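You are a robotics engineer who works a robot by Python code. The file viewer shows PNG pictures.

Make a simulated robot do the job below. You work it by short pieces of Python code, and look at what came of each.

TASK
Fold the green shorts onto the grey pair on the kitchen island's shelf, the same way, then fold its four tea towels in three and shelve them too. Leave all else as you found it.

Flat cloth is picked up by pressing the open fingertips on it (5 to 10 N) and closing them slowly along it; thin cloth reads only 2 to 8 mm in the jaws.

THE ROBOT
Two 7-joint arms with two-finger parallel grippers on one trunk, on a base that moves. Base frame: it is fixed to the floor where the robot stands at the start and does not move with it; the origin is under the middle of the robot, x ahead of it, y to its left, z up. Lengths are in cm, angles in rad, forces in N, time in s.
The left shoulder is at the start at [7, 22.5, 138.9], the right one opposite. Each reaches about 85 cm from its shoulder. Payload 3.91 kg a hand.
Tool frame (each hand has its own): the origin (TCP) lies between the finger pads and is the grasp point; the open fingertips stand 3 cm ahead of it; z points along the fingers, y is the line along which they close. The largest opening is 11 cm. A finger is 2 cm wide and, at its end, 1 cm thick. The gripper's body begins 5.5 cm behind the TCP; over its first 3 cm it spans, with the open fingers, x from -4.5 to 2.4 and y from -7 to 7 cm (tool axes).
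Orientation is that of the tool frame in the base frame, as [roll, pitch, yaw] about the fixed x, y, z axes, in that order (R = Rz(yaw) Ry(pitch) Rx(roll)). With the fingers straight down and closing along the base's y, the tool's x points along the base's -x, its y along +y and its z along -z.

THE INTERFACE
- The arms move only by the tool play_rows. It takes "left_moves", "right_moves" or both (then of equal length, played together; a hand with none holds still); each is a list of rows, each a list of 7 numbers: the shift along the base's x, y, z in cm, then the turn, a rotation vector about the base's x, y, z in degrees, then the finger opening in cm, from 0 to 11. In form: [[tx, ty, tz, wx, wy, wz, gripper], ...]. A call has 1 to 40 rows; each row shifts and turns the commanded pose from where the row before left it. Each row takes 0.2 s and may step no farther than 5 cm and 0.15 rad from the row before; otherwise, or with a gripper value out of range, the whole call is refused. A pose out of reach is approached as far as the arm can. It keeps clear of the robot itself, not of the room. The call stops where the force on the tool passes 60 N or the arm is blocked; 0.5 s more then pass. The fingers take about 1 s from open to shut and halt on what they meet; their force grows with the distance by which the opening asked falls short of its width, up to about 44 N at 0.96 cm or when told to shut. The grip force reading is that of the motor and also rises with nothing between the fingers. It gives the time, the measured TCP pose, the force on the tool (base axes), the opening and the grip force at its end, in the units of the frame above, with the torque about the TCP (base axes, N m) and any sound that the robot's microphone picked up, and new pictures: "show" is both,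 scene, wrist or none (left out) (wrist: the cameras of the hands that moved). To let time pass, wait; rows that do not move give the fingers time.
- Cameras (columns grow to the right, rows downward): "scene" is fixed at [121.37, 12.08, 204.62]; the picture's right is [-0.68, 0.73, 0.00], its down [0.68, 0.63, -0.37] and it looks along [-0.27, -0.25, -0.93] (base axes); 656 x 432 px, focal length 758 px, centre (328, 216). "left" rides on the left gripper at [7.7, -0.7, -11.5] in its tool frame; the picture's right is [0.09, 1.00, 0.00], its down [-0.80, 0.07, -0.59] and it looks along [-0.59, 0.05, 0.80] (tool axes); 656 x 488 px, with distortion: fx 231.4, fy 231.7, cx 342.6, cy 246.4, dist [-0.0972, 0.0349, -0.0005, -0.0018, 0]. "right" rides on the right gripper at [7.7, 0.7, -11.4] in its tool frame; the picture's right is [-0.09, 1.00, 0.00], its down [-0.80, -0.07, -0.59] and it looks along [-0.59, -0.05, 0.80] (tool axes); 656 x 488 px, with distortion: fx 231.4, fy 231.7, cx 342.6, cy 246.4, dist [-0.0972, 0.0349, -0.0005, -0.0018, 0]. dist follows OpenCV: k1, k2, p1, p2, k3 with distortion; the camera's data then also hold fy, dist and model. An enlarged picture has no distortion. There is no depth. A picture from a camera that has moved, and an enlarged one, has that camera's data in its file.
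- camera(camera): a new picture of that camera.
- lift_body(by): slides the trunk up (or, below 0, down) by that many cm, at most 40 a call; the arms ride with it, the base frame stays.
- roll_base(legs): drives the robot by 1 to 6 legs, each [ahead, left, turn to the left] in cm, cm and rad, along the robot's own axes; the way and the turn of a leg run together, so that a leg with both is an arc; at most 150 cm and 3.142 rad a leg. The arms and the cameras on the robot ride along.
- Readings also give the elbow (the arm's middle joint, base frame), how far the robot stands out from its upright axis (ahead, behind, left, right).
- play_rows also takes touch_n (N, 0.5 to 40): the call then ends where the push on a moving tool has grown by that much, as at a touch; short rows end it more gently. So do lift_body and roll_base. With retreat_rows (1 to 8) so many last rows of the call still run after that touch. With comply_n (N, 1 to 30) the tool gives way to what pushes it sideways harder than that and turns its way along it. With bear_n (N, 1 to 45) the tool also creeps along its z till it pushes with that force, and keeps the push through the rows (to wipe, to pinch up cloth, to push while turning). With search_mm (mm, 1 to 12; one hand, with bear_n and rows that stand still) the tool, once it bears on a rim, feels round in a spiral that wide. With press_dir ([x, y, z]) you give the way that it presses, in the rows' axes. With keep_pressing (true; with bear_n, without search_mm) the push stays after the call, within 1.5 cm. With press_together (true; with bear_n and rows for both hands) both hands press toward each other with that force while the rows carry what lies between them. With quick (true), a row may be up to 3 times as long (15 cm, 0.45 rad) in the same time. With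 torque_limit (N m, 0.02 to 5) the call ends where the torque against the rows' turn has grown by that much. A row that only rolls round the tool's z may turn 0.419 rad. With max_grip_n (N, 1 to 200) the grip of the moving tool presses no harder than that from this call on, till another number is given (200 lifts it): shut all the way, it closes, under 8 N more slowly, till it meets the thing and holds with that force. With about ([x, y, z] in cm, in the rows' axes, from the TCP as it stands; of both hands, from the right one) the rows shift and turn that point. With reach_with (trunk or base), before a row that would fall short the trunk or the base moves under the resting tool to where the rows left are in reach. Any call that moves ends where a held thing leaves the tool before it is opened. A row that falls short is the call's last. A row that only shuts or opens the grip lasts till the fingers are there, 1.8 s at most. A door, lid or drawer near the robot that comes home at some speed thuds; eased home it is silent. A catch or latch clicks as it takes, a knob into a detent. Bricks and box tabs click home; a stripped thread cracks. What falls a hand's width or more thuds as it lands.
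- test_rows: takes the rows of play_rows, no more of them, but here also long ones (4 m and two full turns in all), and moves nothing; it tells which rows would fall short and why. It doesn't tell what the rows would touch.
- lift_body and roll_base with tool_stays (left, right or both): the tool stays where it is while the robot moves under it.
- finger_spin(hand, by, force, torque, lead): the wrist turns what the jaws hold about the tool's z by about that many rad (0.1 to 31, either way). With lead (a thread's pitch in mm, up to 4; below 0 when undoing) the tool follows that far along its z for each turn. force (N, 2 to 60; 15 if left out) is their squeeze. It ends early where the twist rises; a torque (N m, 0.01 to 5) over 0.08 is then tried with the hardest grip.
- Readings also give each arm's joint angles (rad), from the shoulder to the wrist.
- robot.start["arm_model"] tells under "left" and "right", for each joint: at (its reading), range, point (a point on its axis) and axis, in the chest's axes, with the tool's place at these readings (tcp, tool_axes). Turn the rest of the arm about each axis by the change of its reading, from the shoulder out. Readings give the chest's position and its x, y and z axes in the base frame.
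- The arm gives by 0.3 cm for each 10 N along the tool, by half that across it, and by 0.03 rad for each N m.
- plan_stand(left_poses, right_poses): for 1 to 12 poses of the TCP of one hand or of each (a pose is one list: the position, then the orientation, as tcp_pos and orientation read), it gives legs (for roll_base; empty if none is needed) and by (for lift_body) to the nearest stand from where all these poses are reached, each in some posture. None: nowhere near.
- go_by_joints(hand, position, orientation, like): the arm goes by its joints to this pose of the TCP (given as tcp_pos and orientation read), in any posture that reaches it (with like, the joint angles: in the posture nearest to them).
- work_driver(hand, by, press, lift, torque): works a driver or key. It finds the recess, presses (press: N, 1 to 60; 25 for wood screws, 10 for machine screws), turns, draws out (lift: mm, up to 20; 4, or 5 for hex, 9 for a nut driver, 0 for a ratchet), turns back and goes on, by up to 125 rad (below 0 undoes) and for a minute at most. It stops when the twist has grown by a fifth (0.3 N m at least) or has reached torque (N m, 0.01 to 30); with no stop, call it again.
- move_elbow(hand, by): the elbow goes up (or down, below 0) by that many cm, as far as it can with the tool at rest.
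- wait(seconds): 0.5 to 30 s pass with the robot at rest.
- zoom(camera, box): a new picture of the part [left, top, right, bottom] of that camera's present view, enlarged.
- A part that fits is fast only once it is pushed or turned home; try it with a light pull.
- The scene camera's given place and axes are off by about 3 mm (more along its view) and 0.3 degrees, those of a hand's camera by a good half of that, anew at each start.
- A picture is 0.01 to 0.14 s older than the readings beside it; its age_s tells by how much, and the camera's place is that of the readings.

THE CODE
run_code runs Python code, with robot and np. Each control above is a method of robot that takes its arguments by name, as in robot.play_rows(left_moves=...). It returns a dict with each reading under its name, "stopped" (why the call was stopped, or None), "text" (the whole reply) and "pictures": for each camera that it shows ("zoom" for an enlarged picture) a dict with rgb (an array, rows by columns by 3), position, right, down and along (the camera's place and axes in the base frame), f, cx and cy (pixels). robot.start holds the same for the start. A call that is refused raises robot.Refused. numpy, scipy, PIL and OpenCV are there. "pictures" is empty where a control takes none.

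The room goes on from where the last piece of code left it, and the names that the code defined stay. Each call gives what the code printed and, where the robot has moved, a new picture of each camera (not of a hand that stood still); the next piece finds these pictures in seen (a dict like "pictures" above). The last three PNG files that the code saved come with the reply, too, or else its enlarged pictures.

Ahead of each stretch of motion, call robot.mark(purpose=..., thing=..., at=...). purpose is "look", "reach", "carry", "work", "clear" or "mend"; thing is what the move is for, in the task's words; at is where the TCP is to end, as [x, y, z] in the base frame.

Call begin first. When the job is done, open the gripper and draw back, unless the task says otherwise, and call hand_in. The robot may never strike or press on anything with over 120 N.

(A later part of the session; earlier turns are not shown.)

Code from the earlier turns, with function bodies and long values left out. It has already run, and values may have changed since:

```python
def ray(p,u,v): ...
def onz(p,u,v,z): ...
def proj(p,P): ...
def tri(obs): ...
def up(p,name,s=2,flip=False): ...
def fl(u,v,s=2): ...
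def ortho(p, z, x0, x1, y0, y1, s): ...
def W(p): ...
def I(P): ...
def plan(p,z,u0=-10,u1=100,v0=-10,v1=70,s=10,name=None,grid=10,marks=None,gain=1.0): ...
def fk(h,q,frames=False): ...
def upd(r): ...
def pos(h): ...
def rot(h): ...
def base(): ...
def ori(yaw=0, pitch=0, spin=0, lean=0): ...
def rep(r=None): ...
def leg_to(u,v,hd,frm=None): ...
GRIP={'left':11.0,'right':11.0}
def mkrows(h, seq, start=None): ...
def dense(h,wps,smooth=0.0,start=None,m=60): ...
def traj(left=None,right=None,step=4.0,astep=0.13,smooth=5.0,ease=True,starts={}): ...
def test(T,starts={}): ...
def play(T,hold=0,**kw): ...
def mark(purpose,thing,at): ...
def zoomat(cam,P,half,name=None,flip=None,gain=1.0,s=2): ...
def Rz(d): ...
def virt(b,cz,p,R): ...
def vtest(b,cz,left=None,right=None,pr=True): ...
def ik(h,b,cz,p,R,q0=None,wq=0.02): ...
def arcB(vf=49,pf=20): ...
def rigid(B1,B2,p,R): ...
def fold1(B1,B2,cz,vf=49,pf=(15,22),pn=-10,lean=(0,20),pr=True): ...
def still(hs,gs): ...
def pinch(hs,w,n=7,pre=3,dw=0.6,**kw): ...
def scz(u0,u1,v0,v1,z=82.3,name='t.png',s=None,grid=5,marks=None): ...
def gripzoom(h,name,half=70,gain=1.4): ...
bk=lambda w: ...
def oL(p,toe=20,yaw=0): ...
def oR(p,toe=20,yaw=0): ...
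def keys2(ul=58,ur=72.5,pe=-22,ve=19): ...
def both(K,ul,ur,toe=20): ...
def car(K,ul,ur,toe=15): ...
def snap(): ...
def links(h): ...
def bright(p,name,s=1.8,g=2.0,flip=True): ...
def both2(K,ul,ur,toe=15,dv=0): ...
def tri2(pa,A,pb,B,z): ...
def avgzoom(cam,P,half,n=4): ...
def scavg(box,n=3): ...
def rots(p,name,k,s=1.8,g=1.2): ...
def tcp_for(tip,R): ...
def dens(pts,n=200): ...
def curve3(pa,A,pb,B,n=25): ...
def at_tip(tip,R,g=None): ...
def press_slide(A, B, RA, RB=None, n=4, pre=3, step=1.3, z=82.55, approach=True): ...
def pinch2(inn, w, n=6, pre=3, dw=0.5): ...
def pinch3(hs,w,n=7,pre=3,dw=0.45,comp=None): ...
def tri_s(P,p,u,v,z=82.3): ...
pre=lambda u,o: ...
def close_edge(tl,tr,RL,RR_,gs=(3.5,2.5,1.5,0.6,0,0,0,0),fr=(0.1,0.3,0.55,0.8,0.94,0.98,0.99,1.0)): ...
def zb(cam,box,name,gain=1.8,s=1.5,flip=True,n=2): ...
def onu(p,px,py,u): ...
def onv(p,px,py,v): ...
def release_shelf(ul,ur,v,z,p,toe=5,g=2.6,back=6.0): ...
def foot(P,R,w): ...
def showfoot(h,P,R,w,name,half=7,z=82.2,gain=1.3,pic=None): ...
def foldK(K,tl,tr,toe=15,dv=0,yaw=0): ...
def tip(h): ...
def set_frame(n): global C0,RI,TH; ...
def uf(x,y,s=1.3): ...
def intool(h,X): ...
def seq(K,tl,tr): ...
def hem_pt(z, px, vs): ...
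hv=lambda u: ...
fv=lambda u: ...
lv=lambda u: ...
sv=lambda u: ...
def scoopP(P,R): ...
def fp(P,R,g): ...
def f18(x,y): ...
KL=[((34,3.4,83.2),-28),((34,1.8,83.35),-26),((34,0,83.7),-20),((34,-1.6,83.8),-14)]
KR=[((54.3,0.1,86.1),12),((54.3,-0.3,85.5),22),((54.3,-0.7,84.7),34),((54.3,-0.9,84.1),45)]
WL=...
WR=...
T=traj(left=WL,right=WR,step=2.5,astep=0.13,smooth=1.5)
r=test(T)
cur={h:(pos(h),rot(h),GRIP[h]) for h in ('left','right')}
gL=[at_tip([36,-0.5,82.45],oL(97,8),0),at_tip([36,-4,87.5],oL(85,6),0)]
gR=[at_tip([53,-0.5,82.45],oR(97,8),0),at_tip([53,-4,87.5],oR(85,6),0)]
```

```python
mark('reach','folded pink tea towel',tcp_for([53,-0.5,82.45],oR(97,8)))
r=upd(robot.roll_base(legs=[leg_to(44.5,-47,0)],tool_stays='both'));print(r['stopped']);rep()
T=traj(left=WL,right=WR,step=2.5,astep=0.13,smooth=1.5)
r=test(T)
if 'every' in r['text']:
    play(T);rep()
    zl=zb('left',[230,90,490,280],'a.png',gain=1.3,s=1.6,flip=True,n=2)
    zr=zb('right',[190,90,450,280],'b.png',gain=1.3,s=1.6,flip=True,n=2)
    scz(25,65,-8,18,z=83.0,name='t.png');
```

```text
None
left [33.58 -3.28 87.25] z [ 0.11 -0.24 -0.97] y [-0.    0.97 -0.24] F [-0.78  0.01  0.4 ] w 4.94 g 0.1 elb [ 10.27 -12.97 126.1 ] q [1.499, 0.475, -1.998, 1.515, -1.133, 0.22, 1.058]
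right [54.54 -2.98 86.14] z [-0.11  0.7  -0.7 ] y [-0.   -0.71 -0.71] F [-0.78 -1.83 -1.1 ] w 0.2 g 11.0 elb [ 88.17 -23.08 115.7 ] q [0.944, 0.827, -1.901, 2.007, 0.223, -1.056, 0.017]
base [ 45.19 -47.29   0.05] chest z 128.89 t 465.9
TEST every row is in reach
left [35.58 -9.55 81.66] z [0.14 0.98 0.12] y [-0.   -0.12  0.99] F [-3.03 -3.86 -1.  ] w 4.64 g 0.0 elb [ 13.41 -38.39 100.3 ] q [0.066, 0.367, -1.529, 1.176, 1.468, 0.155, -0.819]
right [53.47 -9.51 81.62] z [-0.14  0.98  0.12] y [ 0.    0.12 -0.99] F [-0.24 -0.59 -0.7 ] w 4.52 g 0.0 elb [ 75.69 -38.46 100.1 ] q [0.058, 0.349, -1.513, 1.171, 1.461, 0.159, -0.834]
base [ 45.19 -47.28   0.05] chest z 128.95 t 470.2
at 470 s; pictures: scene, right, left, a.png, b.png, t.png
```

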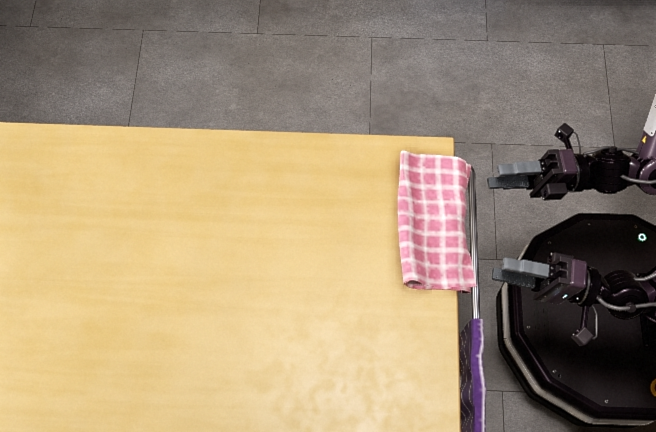

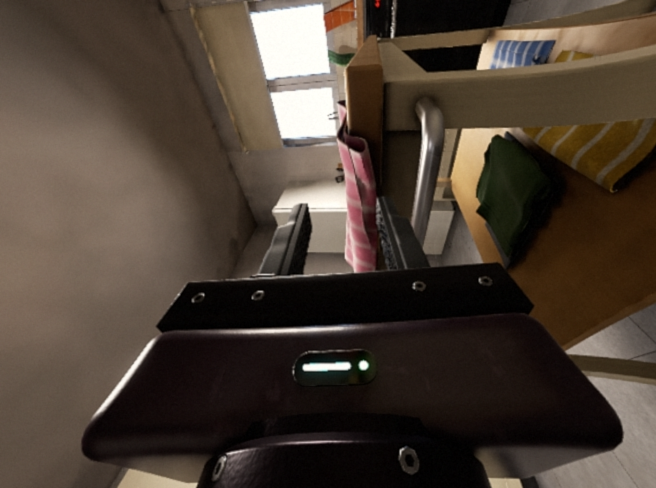

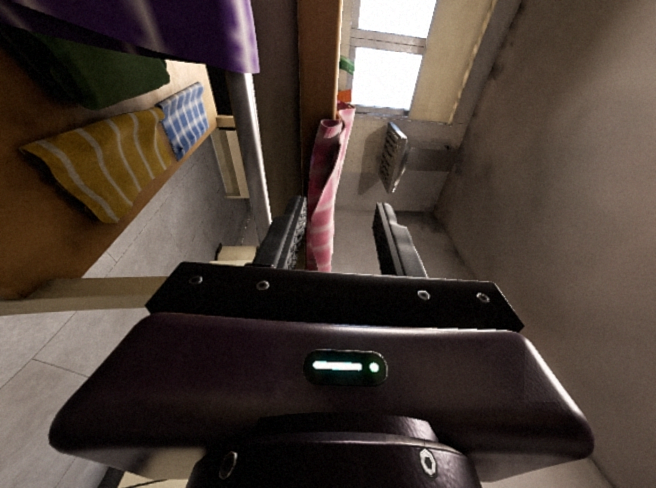

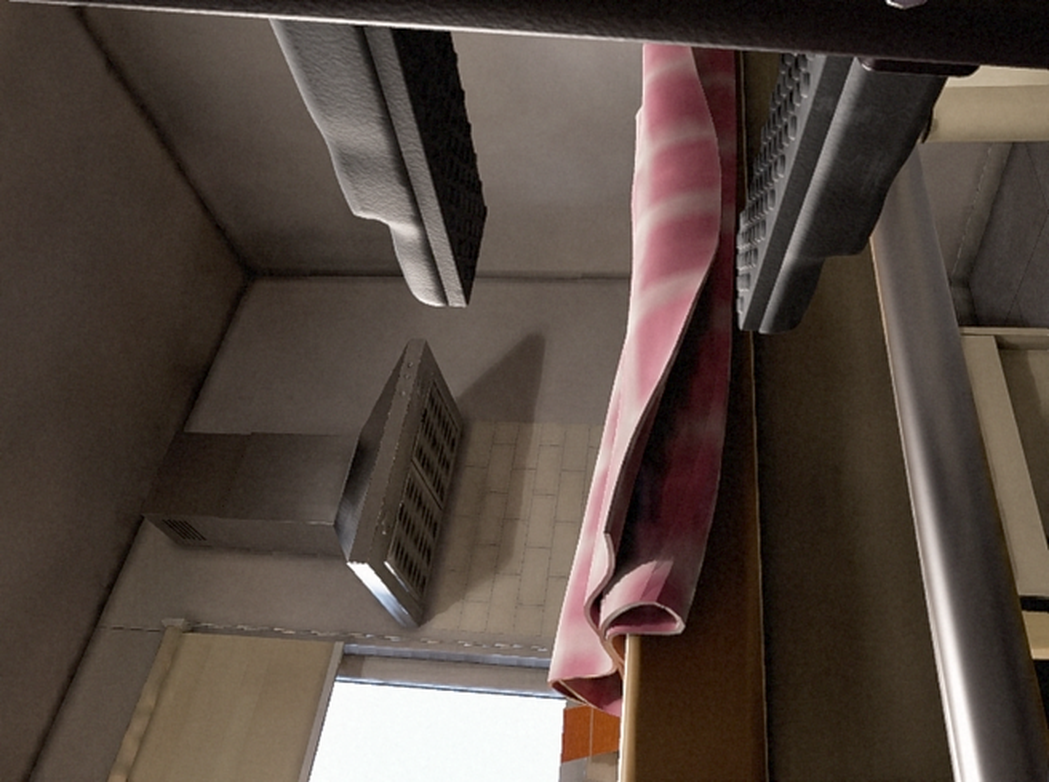

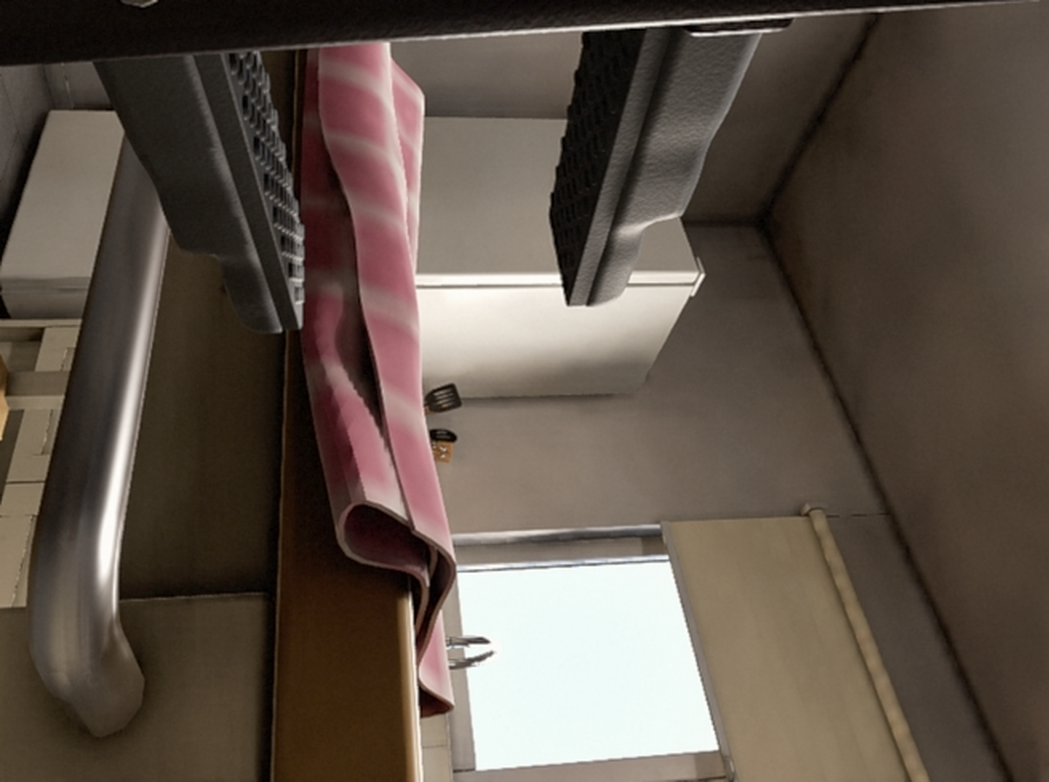

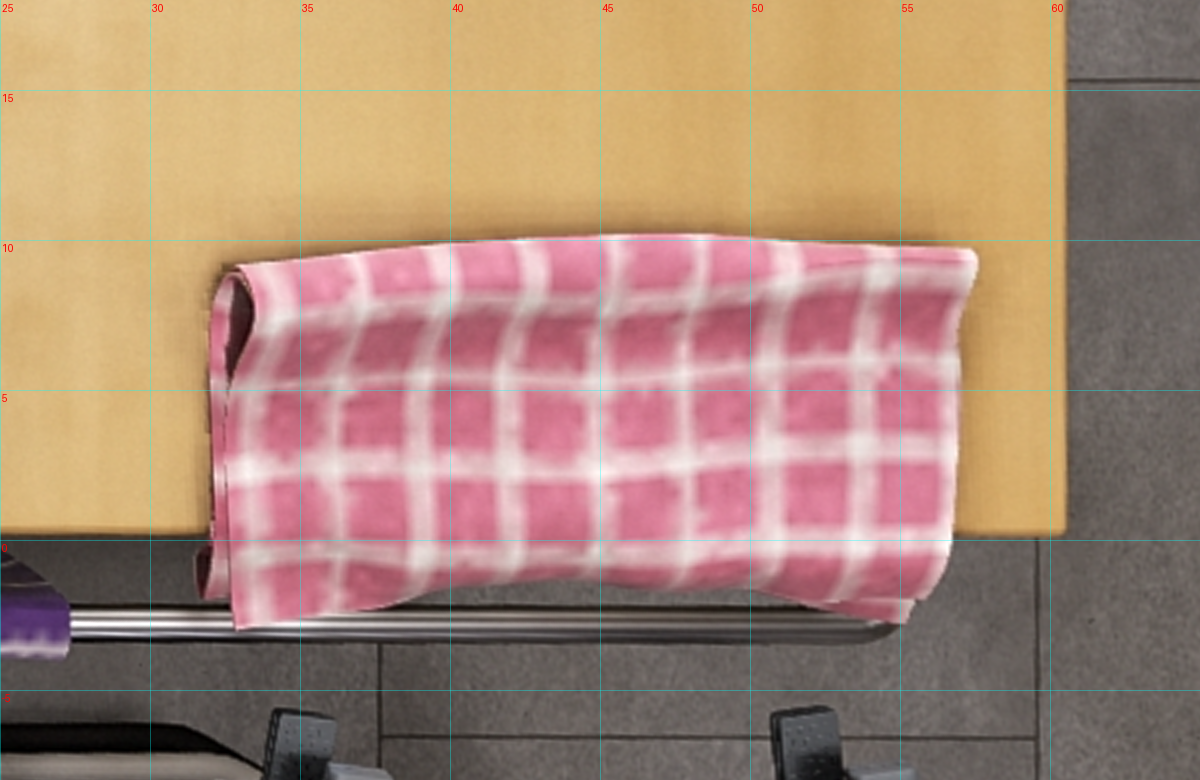

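```python
def f16(x,y,z): return 655.5-x/1.6,z['rgb'].shape[0]-0.5-y/1.6
print('left fold low');
for x,y in [(685,622),(705,540),(720,450),(730,330),(735,200),(735,70)]:
    print((x,y),[onv(zl,*f16(x,y,zl),v).round(1) for v in (-2,-1.3,-0.6)])
print('left hem')
for x,y in [(607,535),(640,440),(680,350),(715,250),(718,150),(695,50)]:
    print((x,y),[onv(zl,*f16(x,y,zl),v).round(1) for v in (-3,-2.2,-1.4)])
print('right fold low')
for x,y in [(340,545),(322,450),(305,350),(302,200)]:
    print((x,y),[onv(zr,*f16(x,y,zr),v).round(1) for v in (-2,-1.3,-0.6)])
print('right hem')
for x,y in [(412,525),(390,460),(365,330),(350,210),(322,130)]:
    print((x,y),[onv(zr,*f16(x,y,zr),v).round(1) for v in (-2.2,-1.8,-1.4)])
print('edges',onv(zl,*f16(625,700,zl),0),onv(zl,*f16(765,700,zl),0),onv(zr,*f16(413,700,zr),0),onv(zr,*f16(273,700,zr),0))
```

```text
left fold low
(685, 622) [array([31.4, -2. , 80.5]), array([31.6, -1.3, 80.5]), array([31.8, -0.6, 80.5])]
(705, 540) [array([32.9, -2. , 80.1]), array([33.2, -1.3, 80.1]), array([33.4, -0.6, 80.1])]
(720, 450) [array([34.8, -2. , 79.8]), array([35.1, -1.3, 79.8]), array([35.4, -0.6, 79.8])]
(730, 330) [array([37.7, -2. , 79.5]), array([38.1, -1.3, 79.5]), array([38.6, -0.6, 79.5])]
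(735, 200) [array([41.7, -2. , 79.3]), array([42.3, -1.3, 79.3]), array([42.9, -0.6, 79.3])]
(735, 70) [array([46.9, -2. , 79.2]), array([47.7, -1.3, 79.2]), array([48.5, -0.6, 79.2])]
left hem
(607, 535) [array([32.5, -3. , 81.9]), array([32.8, -2.2, 82. ]), array([33.1, -1.4, 82.1])]
(640, 440) [array([34.4, -3. , 81.4]), array([34.8, -2.2, 81.5]), array([35.2, -1.4, 81.5])]
(680, 350) [array([36.5, -3. , 80.6]), array([37. , -2.2, 80.7]), array([37.5, -1.4, 80.7])]
(715, 250) [array([39.2, -3. , 79.9]), array([39.9, -2.2, 79.9]), array([40.5, -1.4, 79.9])]
(718, 150) [array([42.5, -3. , 79.8]), array([43.3, -2.2, 79.8]), array([44.1, -1.4, 79.8])]
(695, 50) [array([46.7, -3. , 80.4]), array([47.7, -2.2, 80.5]), array([48.6, -1.4, 80.5])]
right fold low
(340, 545) [array([56.3, -2. , 80.3]), array([56. , -1.3, 80.3]), array([55.8, -0.6, 80.4])]
(322, 450) [array([54.4, -2. , 80. ]), array([54. , -1.3, 80. ]), array([53.7, -0.6, 80. ])]
(305, 350) [array([52. , -2. , 79.6]), array([51.6, -1.3, 79.6]), array([51.2, -0.6, 79.6])]
(302, 200) [array([47.6, -2. , 79.4]), array([47. , -1.3, 79.4]), array([46.4, -0.6, 79.4])]
right hem
(412, 525) [array([56.1, -2.2, 81.7]), array([55.9, -1.8, 81.8]), array([55.8, -1.4, 81.8])]
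(390, 460) [array([54.7, -2.2, 81.3]), array([54.5, -1.8, 81.4]), array([54.4, -1.4, 81.4])]
(365, 330) [array([51.6, -2.2, 80.9]), array([51.4, -1.8, 81. ]), array([51.1, -1.4, 81. ])]
(350, 210) [array([48.1, -2.2, 80.7]), array([47.7, -1.8, 80.7]), array([47.4, -1.4, 80.7])]
(322, 130) [array([45.2, -2.2, 79.9]), array([44.8, -1.8, 80. ]), array([44.4, -1.4, 80. ])]
edges [30.56  0.   81.68] [30.73  0.   78.99] [58.53  0.   81.75] [58.37  0.   79.08]
at 470 s; pictures: none, as the robot has not moved
```

```python
ul,ur=34.6,54.0
RL,RR=oL(88,5),oR(88,5)
T=traj(left=[at_tip([ul,-4.3,81.6],oL(90,6),4.6),at_tip([ul,-0.65,81.55],RL,4.6)],right=[at_tip([ur,-4.3,81.6],oR(90,6),4.6),at_tip([ur,-0.65,81.55],RR,4.6)],step=1.6,smooth=1.5)
r=test(T)
if 'every' in r['text']:
    mark('reach','folded pink tea towel',T['right'][-1][0])
    play(T);rep()
    zl=zb('left',[250,110,470,270],'a.png',gain=1.4,s=1.5,flip=True,n=2)
    zr=zb('right',[210,110,430,270],'b.png',gain=1.4,s=1.5,flip=True,n=2)
```

```text
TEST every row is in reach
left [34.37 -3.64 81.66] z [ 0.09  1.   -0.03] y [0.   0.03 1.  ] F [-2.52 -4.03 -0.4 ] w 4.64 g 0.0 elb [ 11.63 -38.32 100.9 ] q [0.052, 0.429, -1.306, 1.351, 1.189, 0.044, -0.932]
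right [54.14 -3.66 81.68] z [-0.09  1.   -0.03] y [-0.   -0.03 -1.  ] F [ 0.96 -0.42 -0.2 ] w 4.52 g 0.1 elb [ 77.1  -38.35 100.5 ] q [0.049, 0.394, -1.3, 1.332, 1.194, 0.052, -0.948]
base [ 45.19 -47.28   0.05] chest z 128.9 t 471.6
at 472 s; pictures: scene, right, left, a.png, b.png
```

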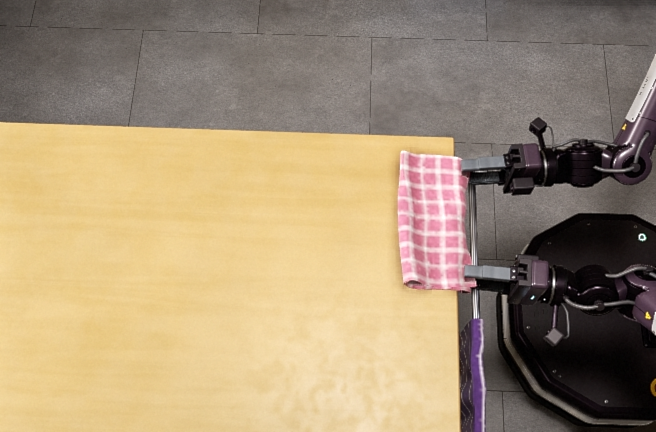

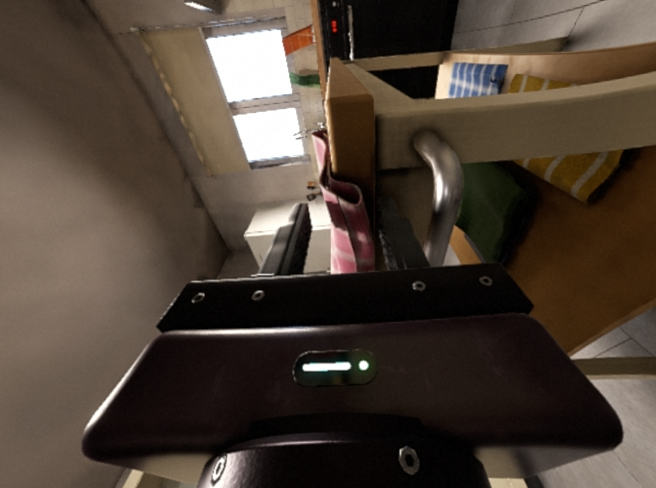

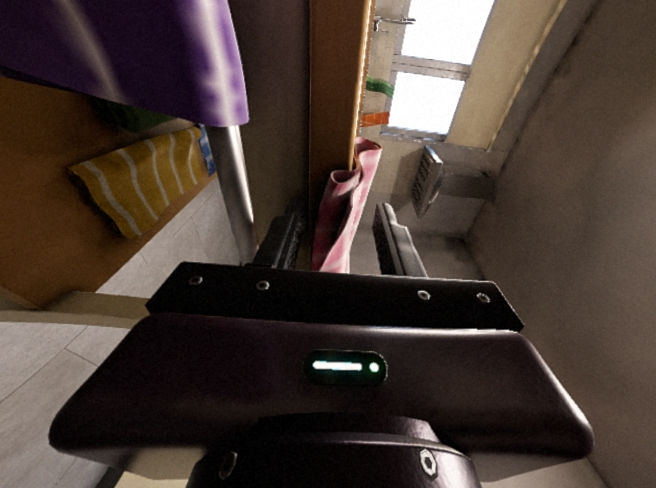

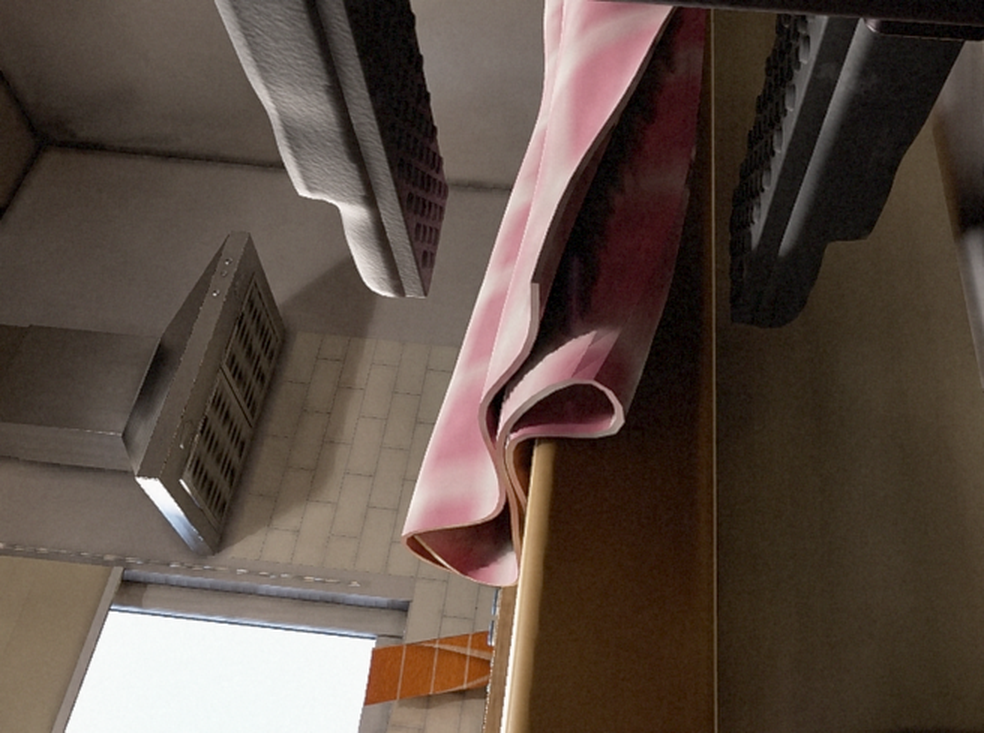

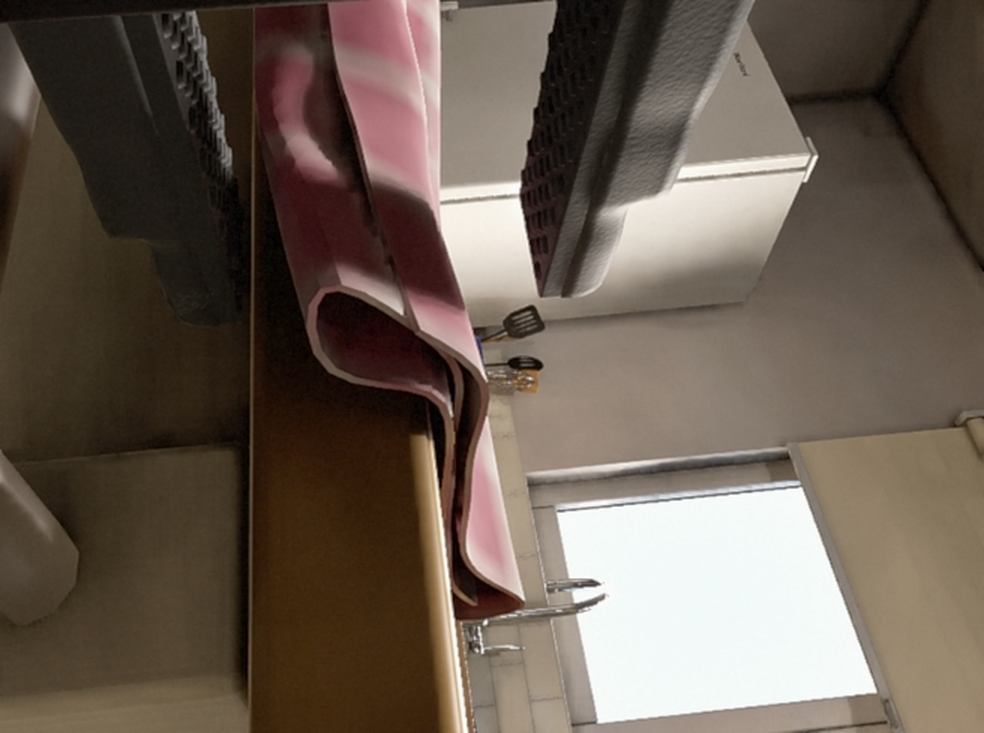

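```python
close_edge([ul,-0.5,82.45],[ur,-0.5,82.45],RL,RR,gs=(3.8,2.9,2.0,1.1,0.3,0,0,0,0),fr=(0.2,0.45,0.7,0.9,1.0,1.0,1.0,1.0,1.0));rep()
zl=zb('left',[250,110,470,270],'a.png',gain=1.4,s=1.4,flip=True,n=2)
zr=zb('right',[210,110,430,270],'b.png',gain=1.4,s=1.4,flip=True,n=2)
scz(25,65,-8,18,z=83.0,name='t.png');
```

```text
left [34.35 -3.46 82.54] z [ 0.09  1.   -0.03] y [0.   0.03 1.  ] F [-2.51 -3.25 -1.1 ] w 0.3 g 43.8 elb [ 11.14 -38.29 101.1 ] q [0.056, 0.449, -1.306, 1.395, 1.185, 0.028, -0.955]
right [54.35 -3.52 82.48] z [-0.09  1.   -0.04] y [ 0.   -0.04 -1.  ] F [-0.27 -0.16 -0.3 ] w 0.34 g 44.0 elb [ 77.81 -38.29 100.8 ] q [0.051, 0.421, -1.302, 1.381, 1.187, 0.03, -0.969]
base [ 45.19 -47.28   0.05] chest z 128.9 t 474.1
at 474 s; pictures: scene, right, left, a.png, b.png, t.png
```

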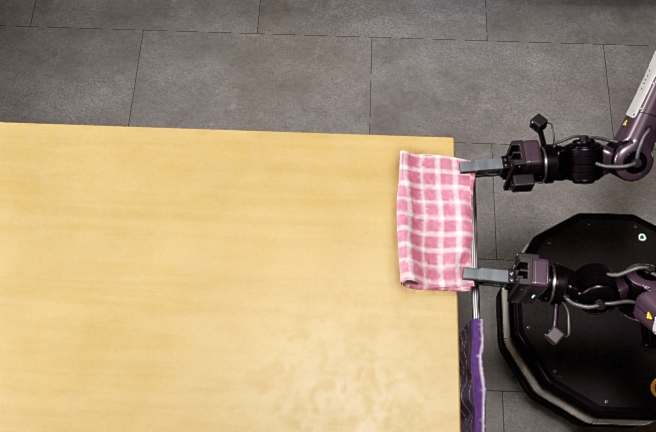

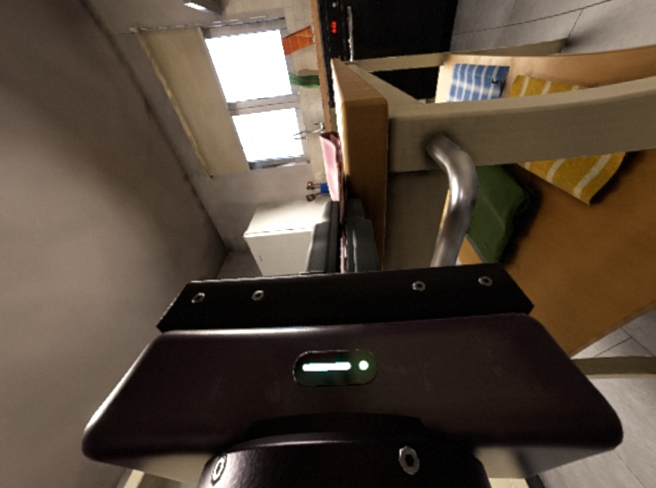

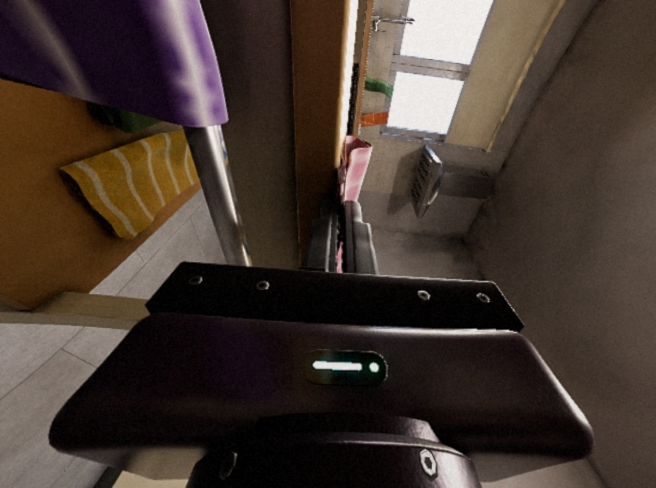

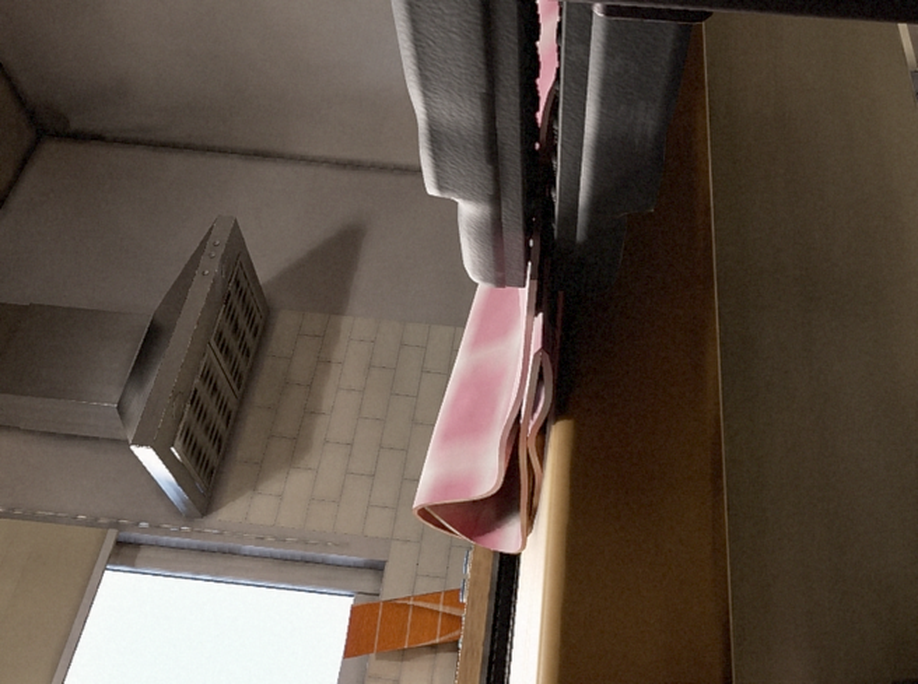

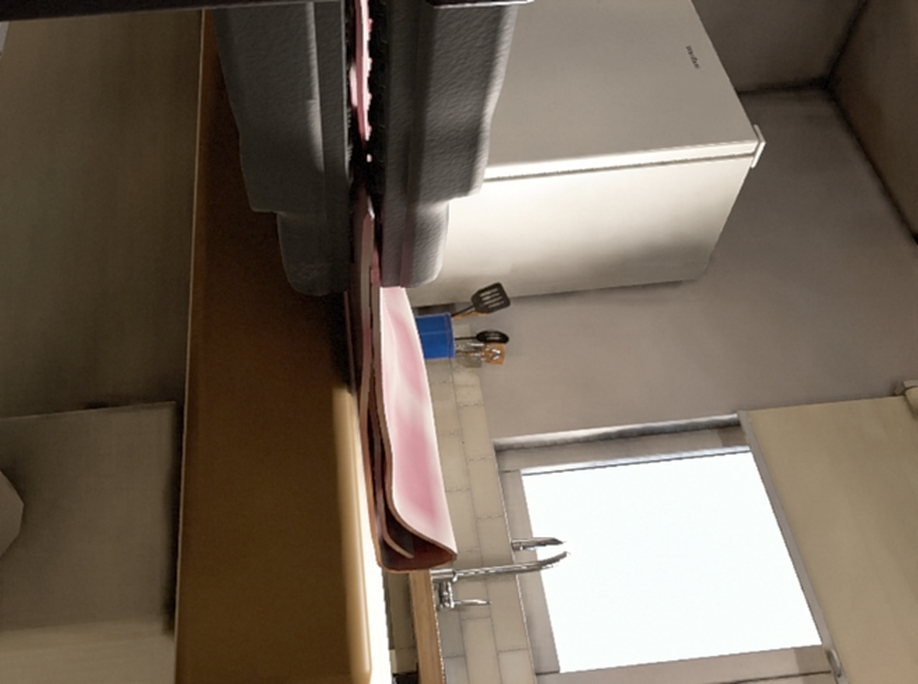

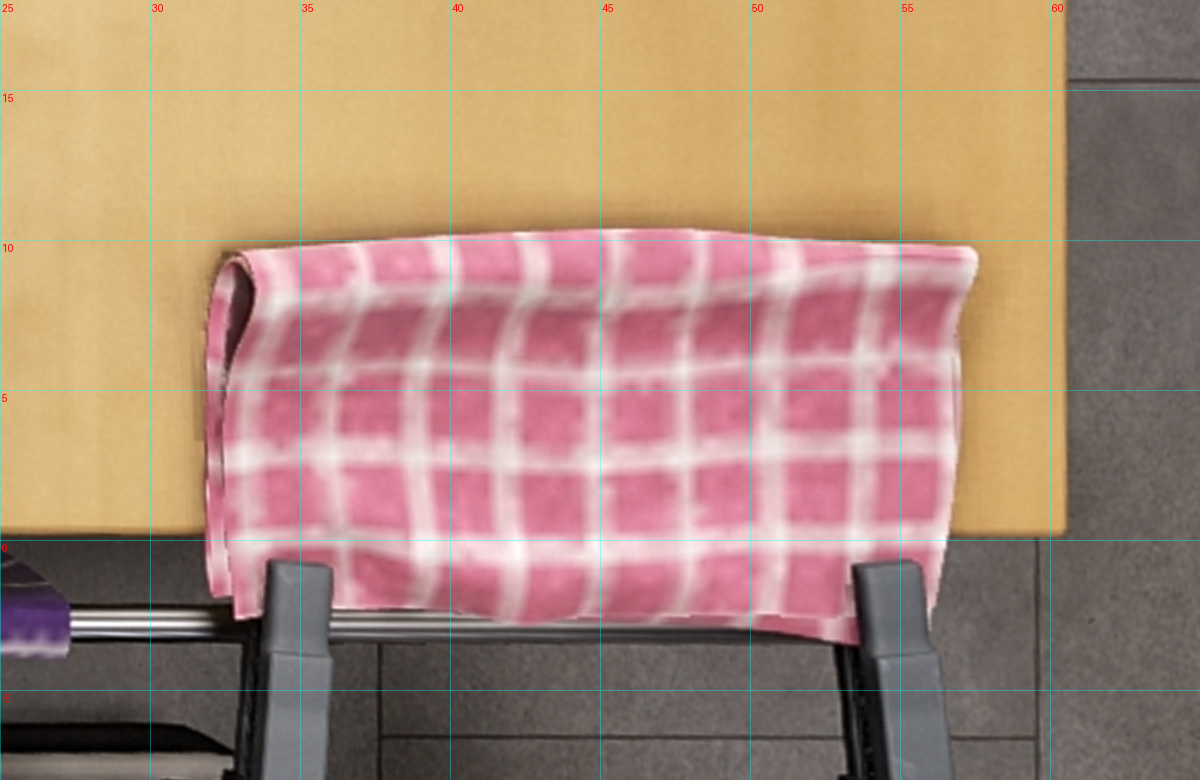

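```python
ulc,urc=pos('left')[0],pos('right')[0]
T=traj(**both([(-4.5,87,86,0),(-7.5,93,84,0),(-11.5,97,82,0)],ulc,urc,5),step=3.5);r=test(T)
if 'every' in r['text']:
    mark('carry','folded pink tea towel to the shelf',T['right'][-1][0])
    play(T);rep()
    zl=zb('left',[130,60,470,300],'a.png',gain=1.4,s=1.3,flip=True,n=1)
    zr=zb('right',[210,60,550,300],'b.png',gain=1.4,s=1.3,flip=True,n=1)
```

```text
TEST every row is in reach
left [ 34.32 -11.47  97.  ] z [ 0.09  0.99 -0.14] y [0.   0.15 0.99] F [-1.48 -4.66 -0.1 ] w 0.3 g 44.0 elb [  4.57 -44.13 105.  ] q [-0.182, 0.698, -1.276, 2.18, 1.243, -0.119, -1.452]
right [ 54.41 -11.41  97.04] z [-0.09  0.99 -0.14] y [ 0.   -0.14 -0.99] F [-0.68 -0.34 -1.7 ] w 0.34 g 43.5 elb [ 84.37 -44.16 104.4 ] q [-0.182, 0.665, -1.278, 2.166, 1.241, -0.11, -1.473]
base [ 45.19 -47.29   0.05] chest z 128.89 t 475.8
at 476 s; pictures: scene, right, left, a.png, b.png
```

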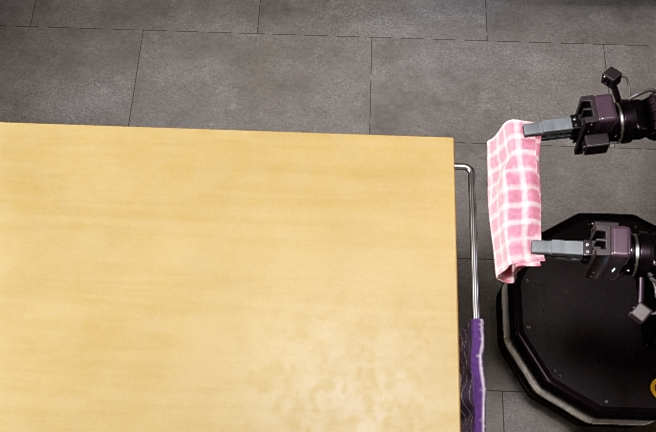

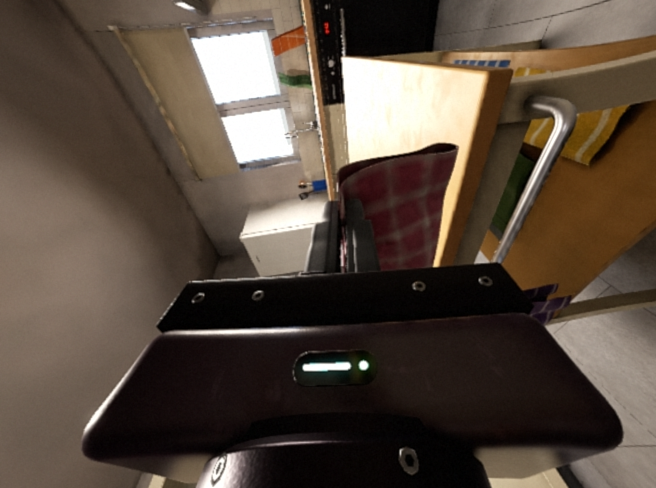

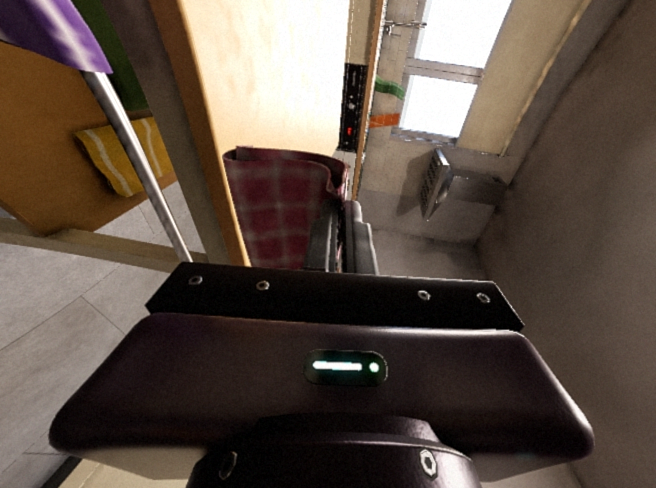

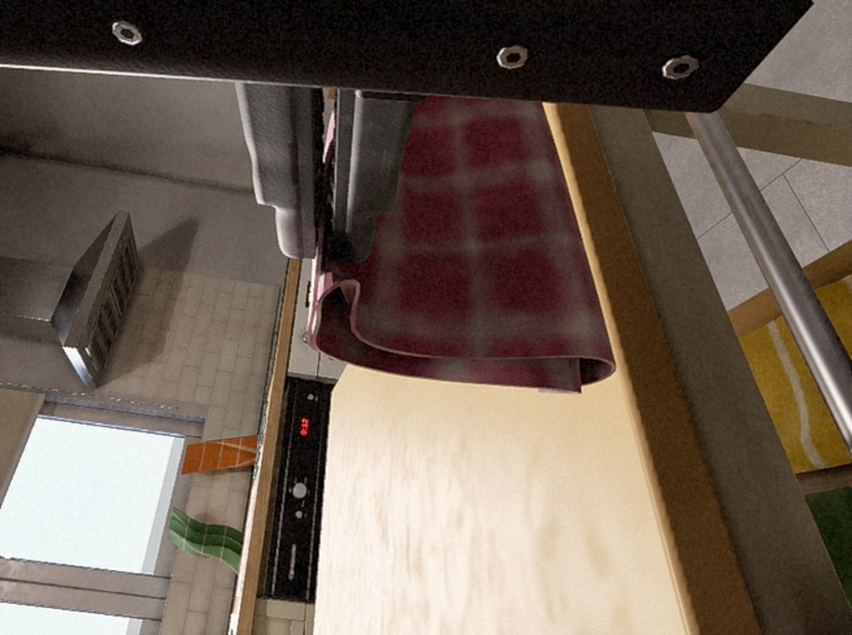

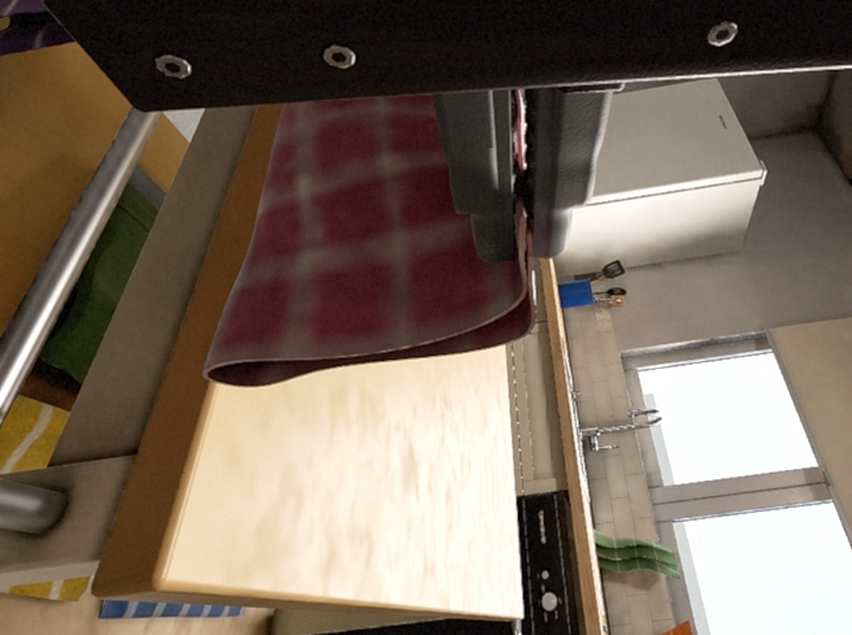

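```python
print(links('right').round(1));print(links('left').round(1))
set_frame('front');rep()
def shelfK(dv=0):
    return [(-11.5,57,82,0,0),(4,58,76,0,0),(20,58,70,0,0.6),(32.5,55.6,66,0,1),(30.3,52,62,0,1),(25.5,48.4,56,0,1),(21.6,46.2,52,0,1)]
for b in [(60,-40,0),(60,-47,0),(56,-38,0),(62,-36,0)]:
    K=shelfK()
    L=[([52.5+6.3*s,v,z],oL(p,5),0) for v,z,p,g,s in K];R_=[([72.5+6.3*s,v,z],oR(p,5),0) for v,z,p,g,s in K]
    L[0]=([b[0]-10,b[1]+35.8,57],oL(82,5),0);R_[0]=([b[0]+10,b[1]+35.8,57],oR(82,5),0)
    vtest(b,89,left=L,right=R_)
```

```text
[[ 67.2 -40.5 128.9]
 [ 84.3 -44.4 104.5]
 [ 56.8 -38.   99.9]
 [ 56.1 -30.6  99.7]
 [ 54.4 -11.8  97.1]]
[[ 22.2 -40.6 128.9]
 [  4.5 -44.4 105. ]
 [ 31.9 -38.   99.9]
 [ 32.6 -30.6  99.7]
 [ 34.2 -11.9  97.1]]
left [-11.47  26.68  97.  ] z [ 0.99 -0.09 -0.14] y [ 0.15 -0.    0.99] F [-4.66  1.48 -0.1 ] w 0.3 g 44.0 elb [-44.13  56.43 105.  ] q [-0.182, 0.698, -1.276, 2.18, 1.243, -0.119, -1.452]
right [-11.41   6.59  97.04] z [ 0.99  0.09 -0.14] y [-0.14 -0.   -0.99] F [-0.34  0.68 -1.7 ] w 0.34 g 43.5 elb [-44.16 -23.37 104.4 ] q [-0.182, 0.665, -1.278, 2.166, 1.241, -0.11, -1.473]
base [-47.29  15.81 -89.95] chest z 128.89 t 475.8
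(60, -40, 0) 89 every row is in reach
(60, -47, 0) 89 every row is in reach
(56, -38, 0) 89 every row is in reach
(62, -36, 0) 89 every row is in reach
at 478 s; pictures: scene
```

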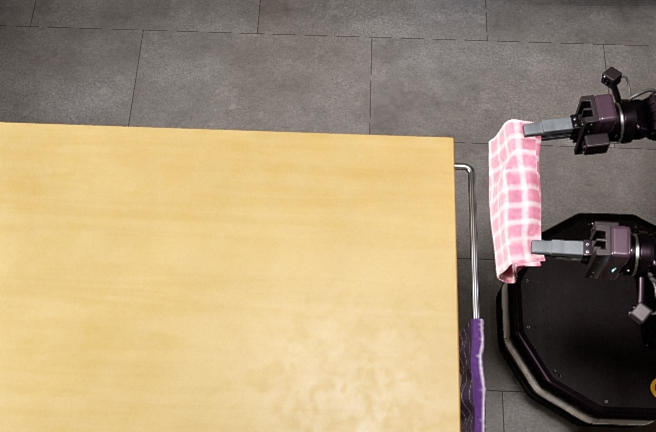

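```python
legs=[leg_to(-47,0,-90),leg_to(0,-47,0,(-47,0,-90)),leg_to(60,-47,0,(0,-47,0))];print(np.round(legs,2))
mark('carry','folded pink tea towel to the shelf',[70,-11.3,97])
r=upd(robot.roll_base(legs=legs));print(r['stopped']);rep()
```

```text
[[  0.28 -15.81  -0.  ]
 [ -0.   -73.83   1.57]
 [  0.   -60.     0.  ]]
None
left [49.12 -9.88 97.  ] z [ 0.08  0.99 -0.14] y [-0.    0.14  0.99] F [-2.51 -3.25 -1.4 ] w 0.3 g 43.7 elb [ 19.72 -42.81 105.  ] q [-0.182, 0.698, -1.276, 2.182, 1.243, -0.119, -1.452]
right [69.17 -9.7  97.08] z [-0.1   0.98 -0.14] y [ 0.   -0.15 -0.99] F [-0.24  0.34 -1.2 ] w 0.34 g 43.9 elb [ 99.46 -42.14 104.4 ] q [-0.182, 0.663, -1.278, 2.171, 1.241, -0.119, -1.475]
base [ 60.14 -45.73   0.52] chest z 128.89 t 486.7
at 487 s; pictures: scene, right, left
```

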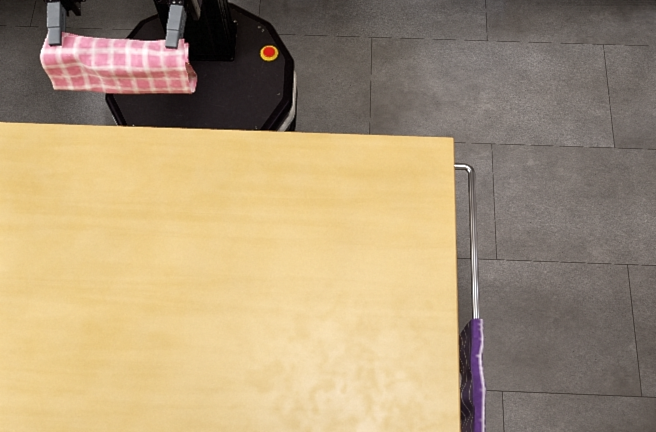

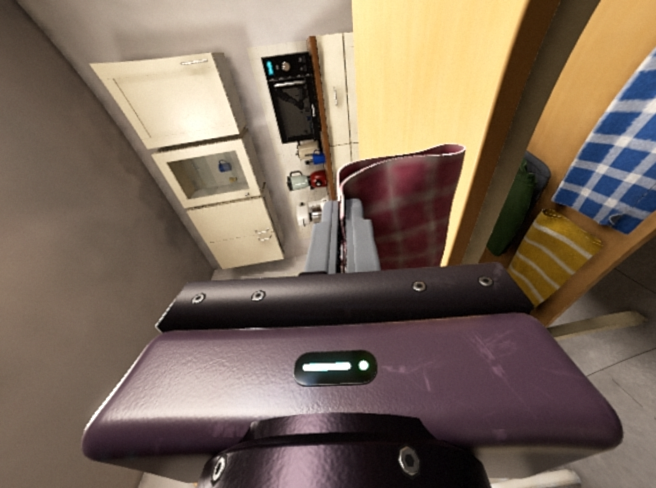

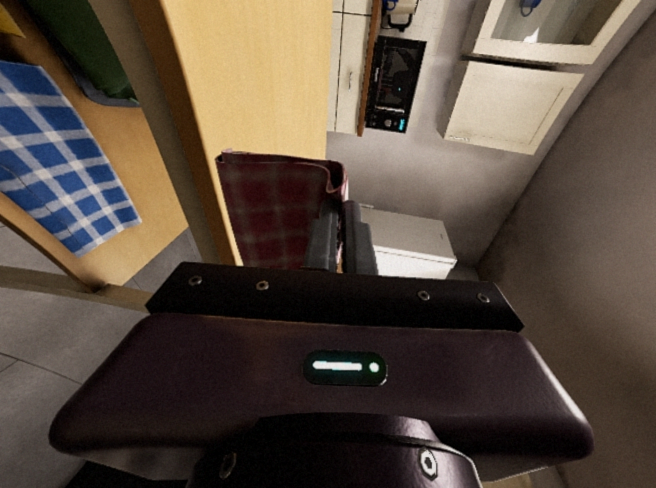

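```python
pl=seen['left'];pr_=seen['right']
print('bottom of packet',onu(pl,222,158,46.4).round(1),onu(pr_,463,150,71.2).round(1))
mark('carry','folded pink tea towel to the shelf',[69.2,-9.7,58])
r=upd(robot.lift_body(by=-39));print(r['stopped']);rep()
pl=robot.camera(camera='left')['pictures']['left'];pr_=robot.camera(camera='right')['pictures']['right']
plan(pl,43,20,95,-8,62,13,name='a.png',grid=10,gain=1.3)
plan(pr_,43,20,95,-8,62,13,name='b.png',grid=10,gain=1.3)
```

```text
bottom of packet [46.4 -7.1 88.3] [71.2 -4.1 86.4]
None
left [49.23 -9.91 58.09] z [ 0.08  0.99 -0.14] y [-0.    0.14  0.99] F [-2.38 -4.02  0.  ] w 0.3 g 43.6 elb [ 19.72 -42.81  66.  ] q [-0.18, 0.698, -1.276, 2.182, 1.243, -0.12, -1.452]
right [69.26 -9.71 58.11] z [-0.1   0.98 -0.14] y [-0.   -0.15 -0.99] F [-1.35  0.89 -0.6 ] w 0.34 g 44.0 elb [ 99.46 -42.14  65.4 ] q [-0.18, 0.663, -1.278, 2.171, 1.241, -0.12, -1.475]
base [ 60.14 -45.74   0.52] chest z 89.93 t 492.2
at 492 s; pictures: scene, right, left, a.png, b.png
```

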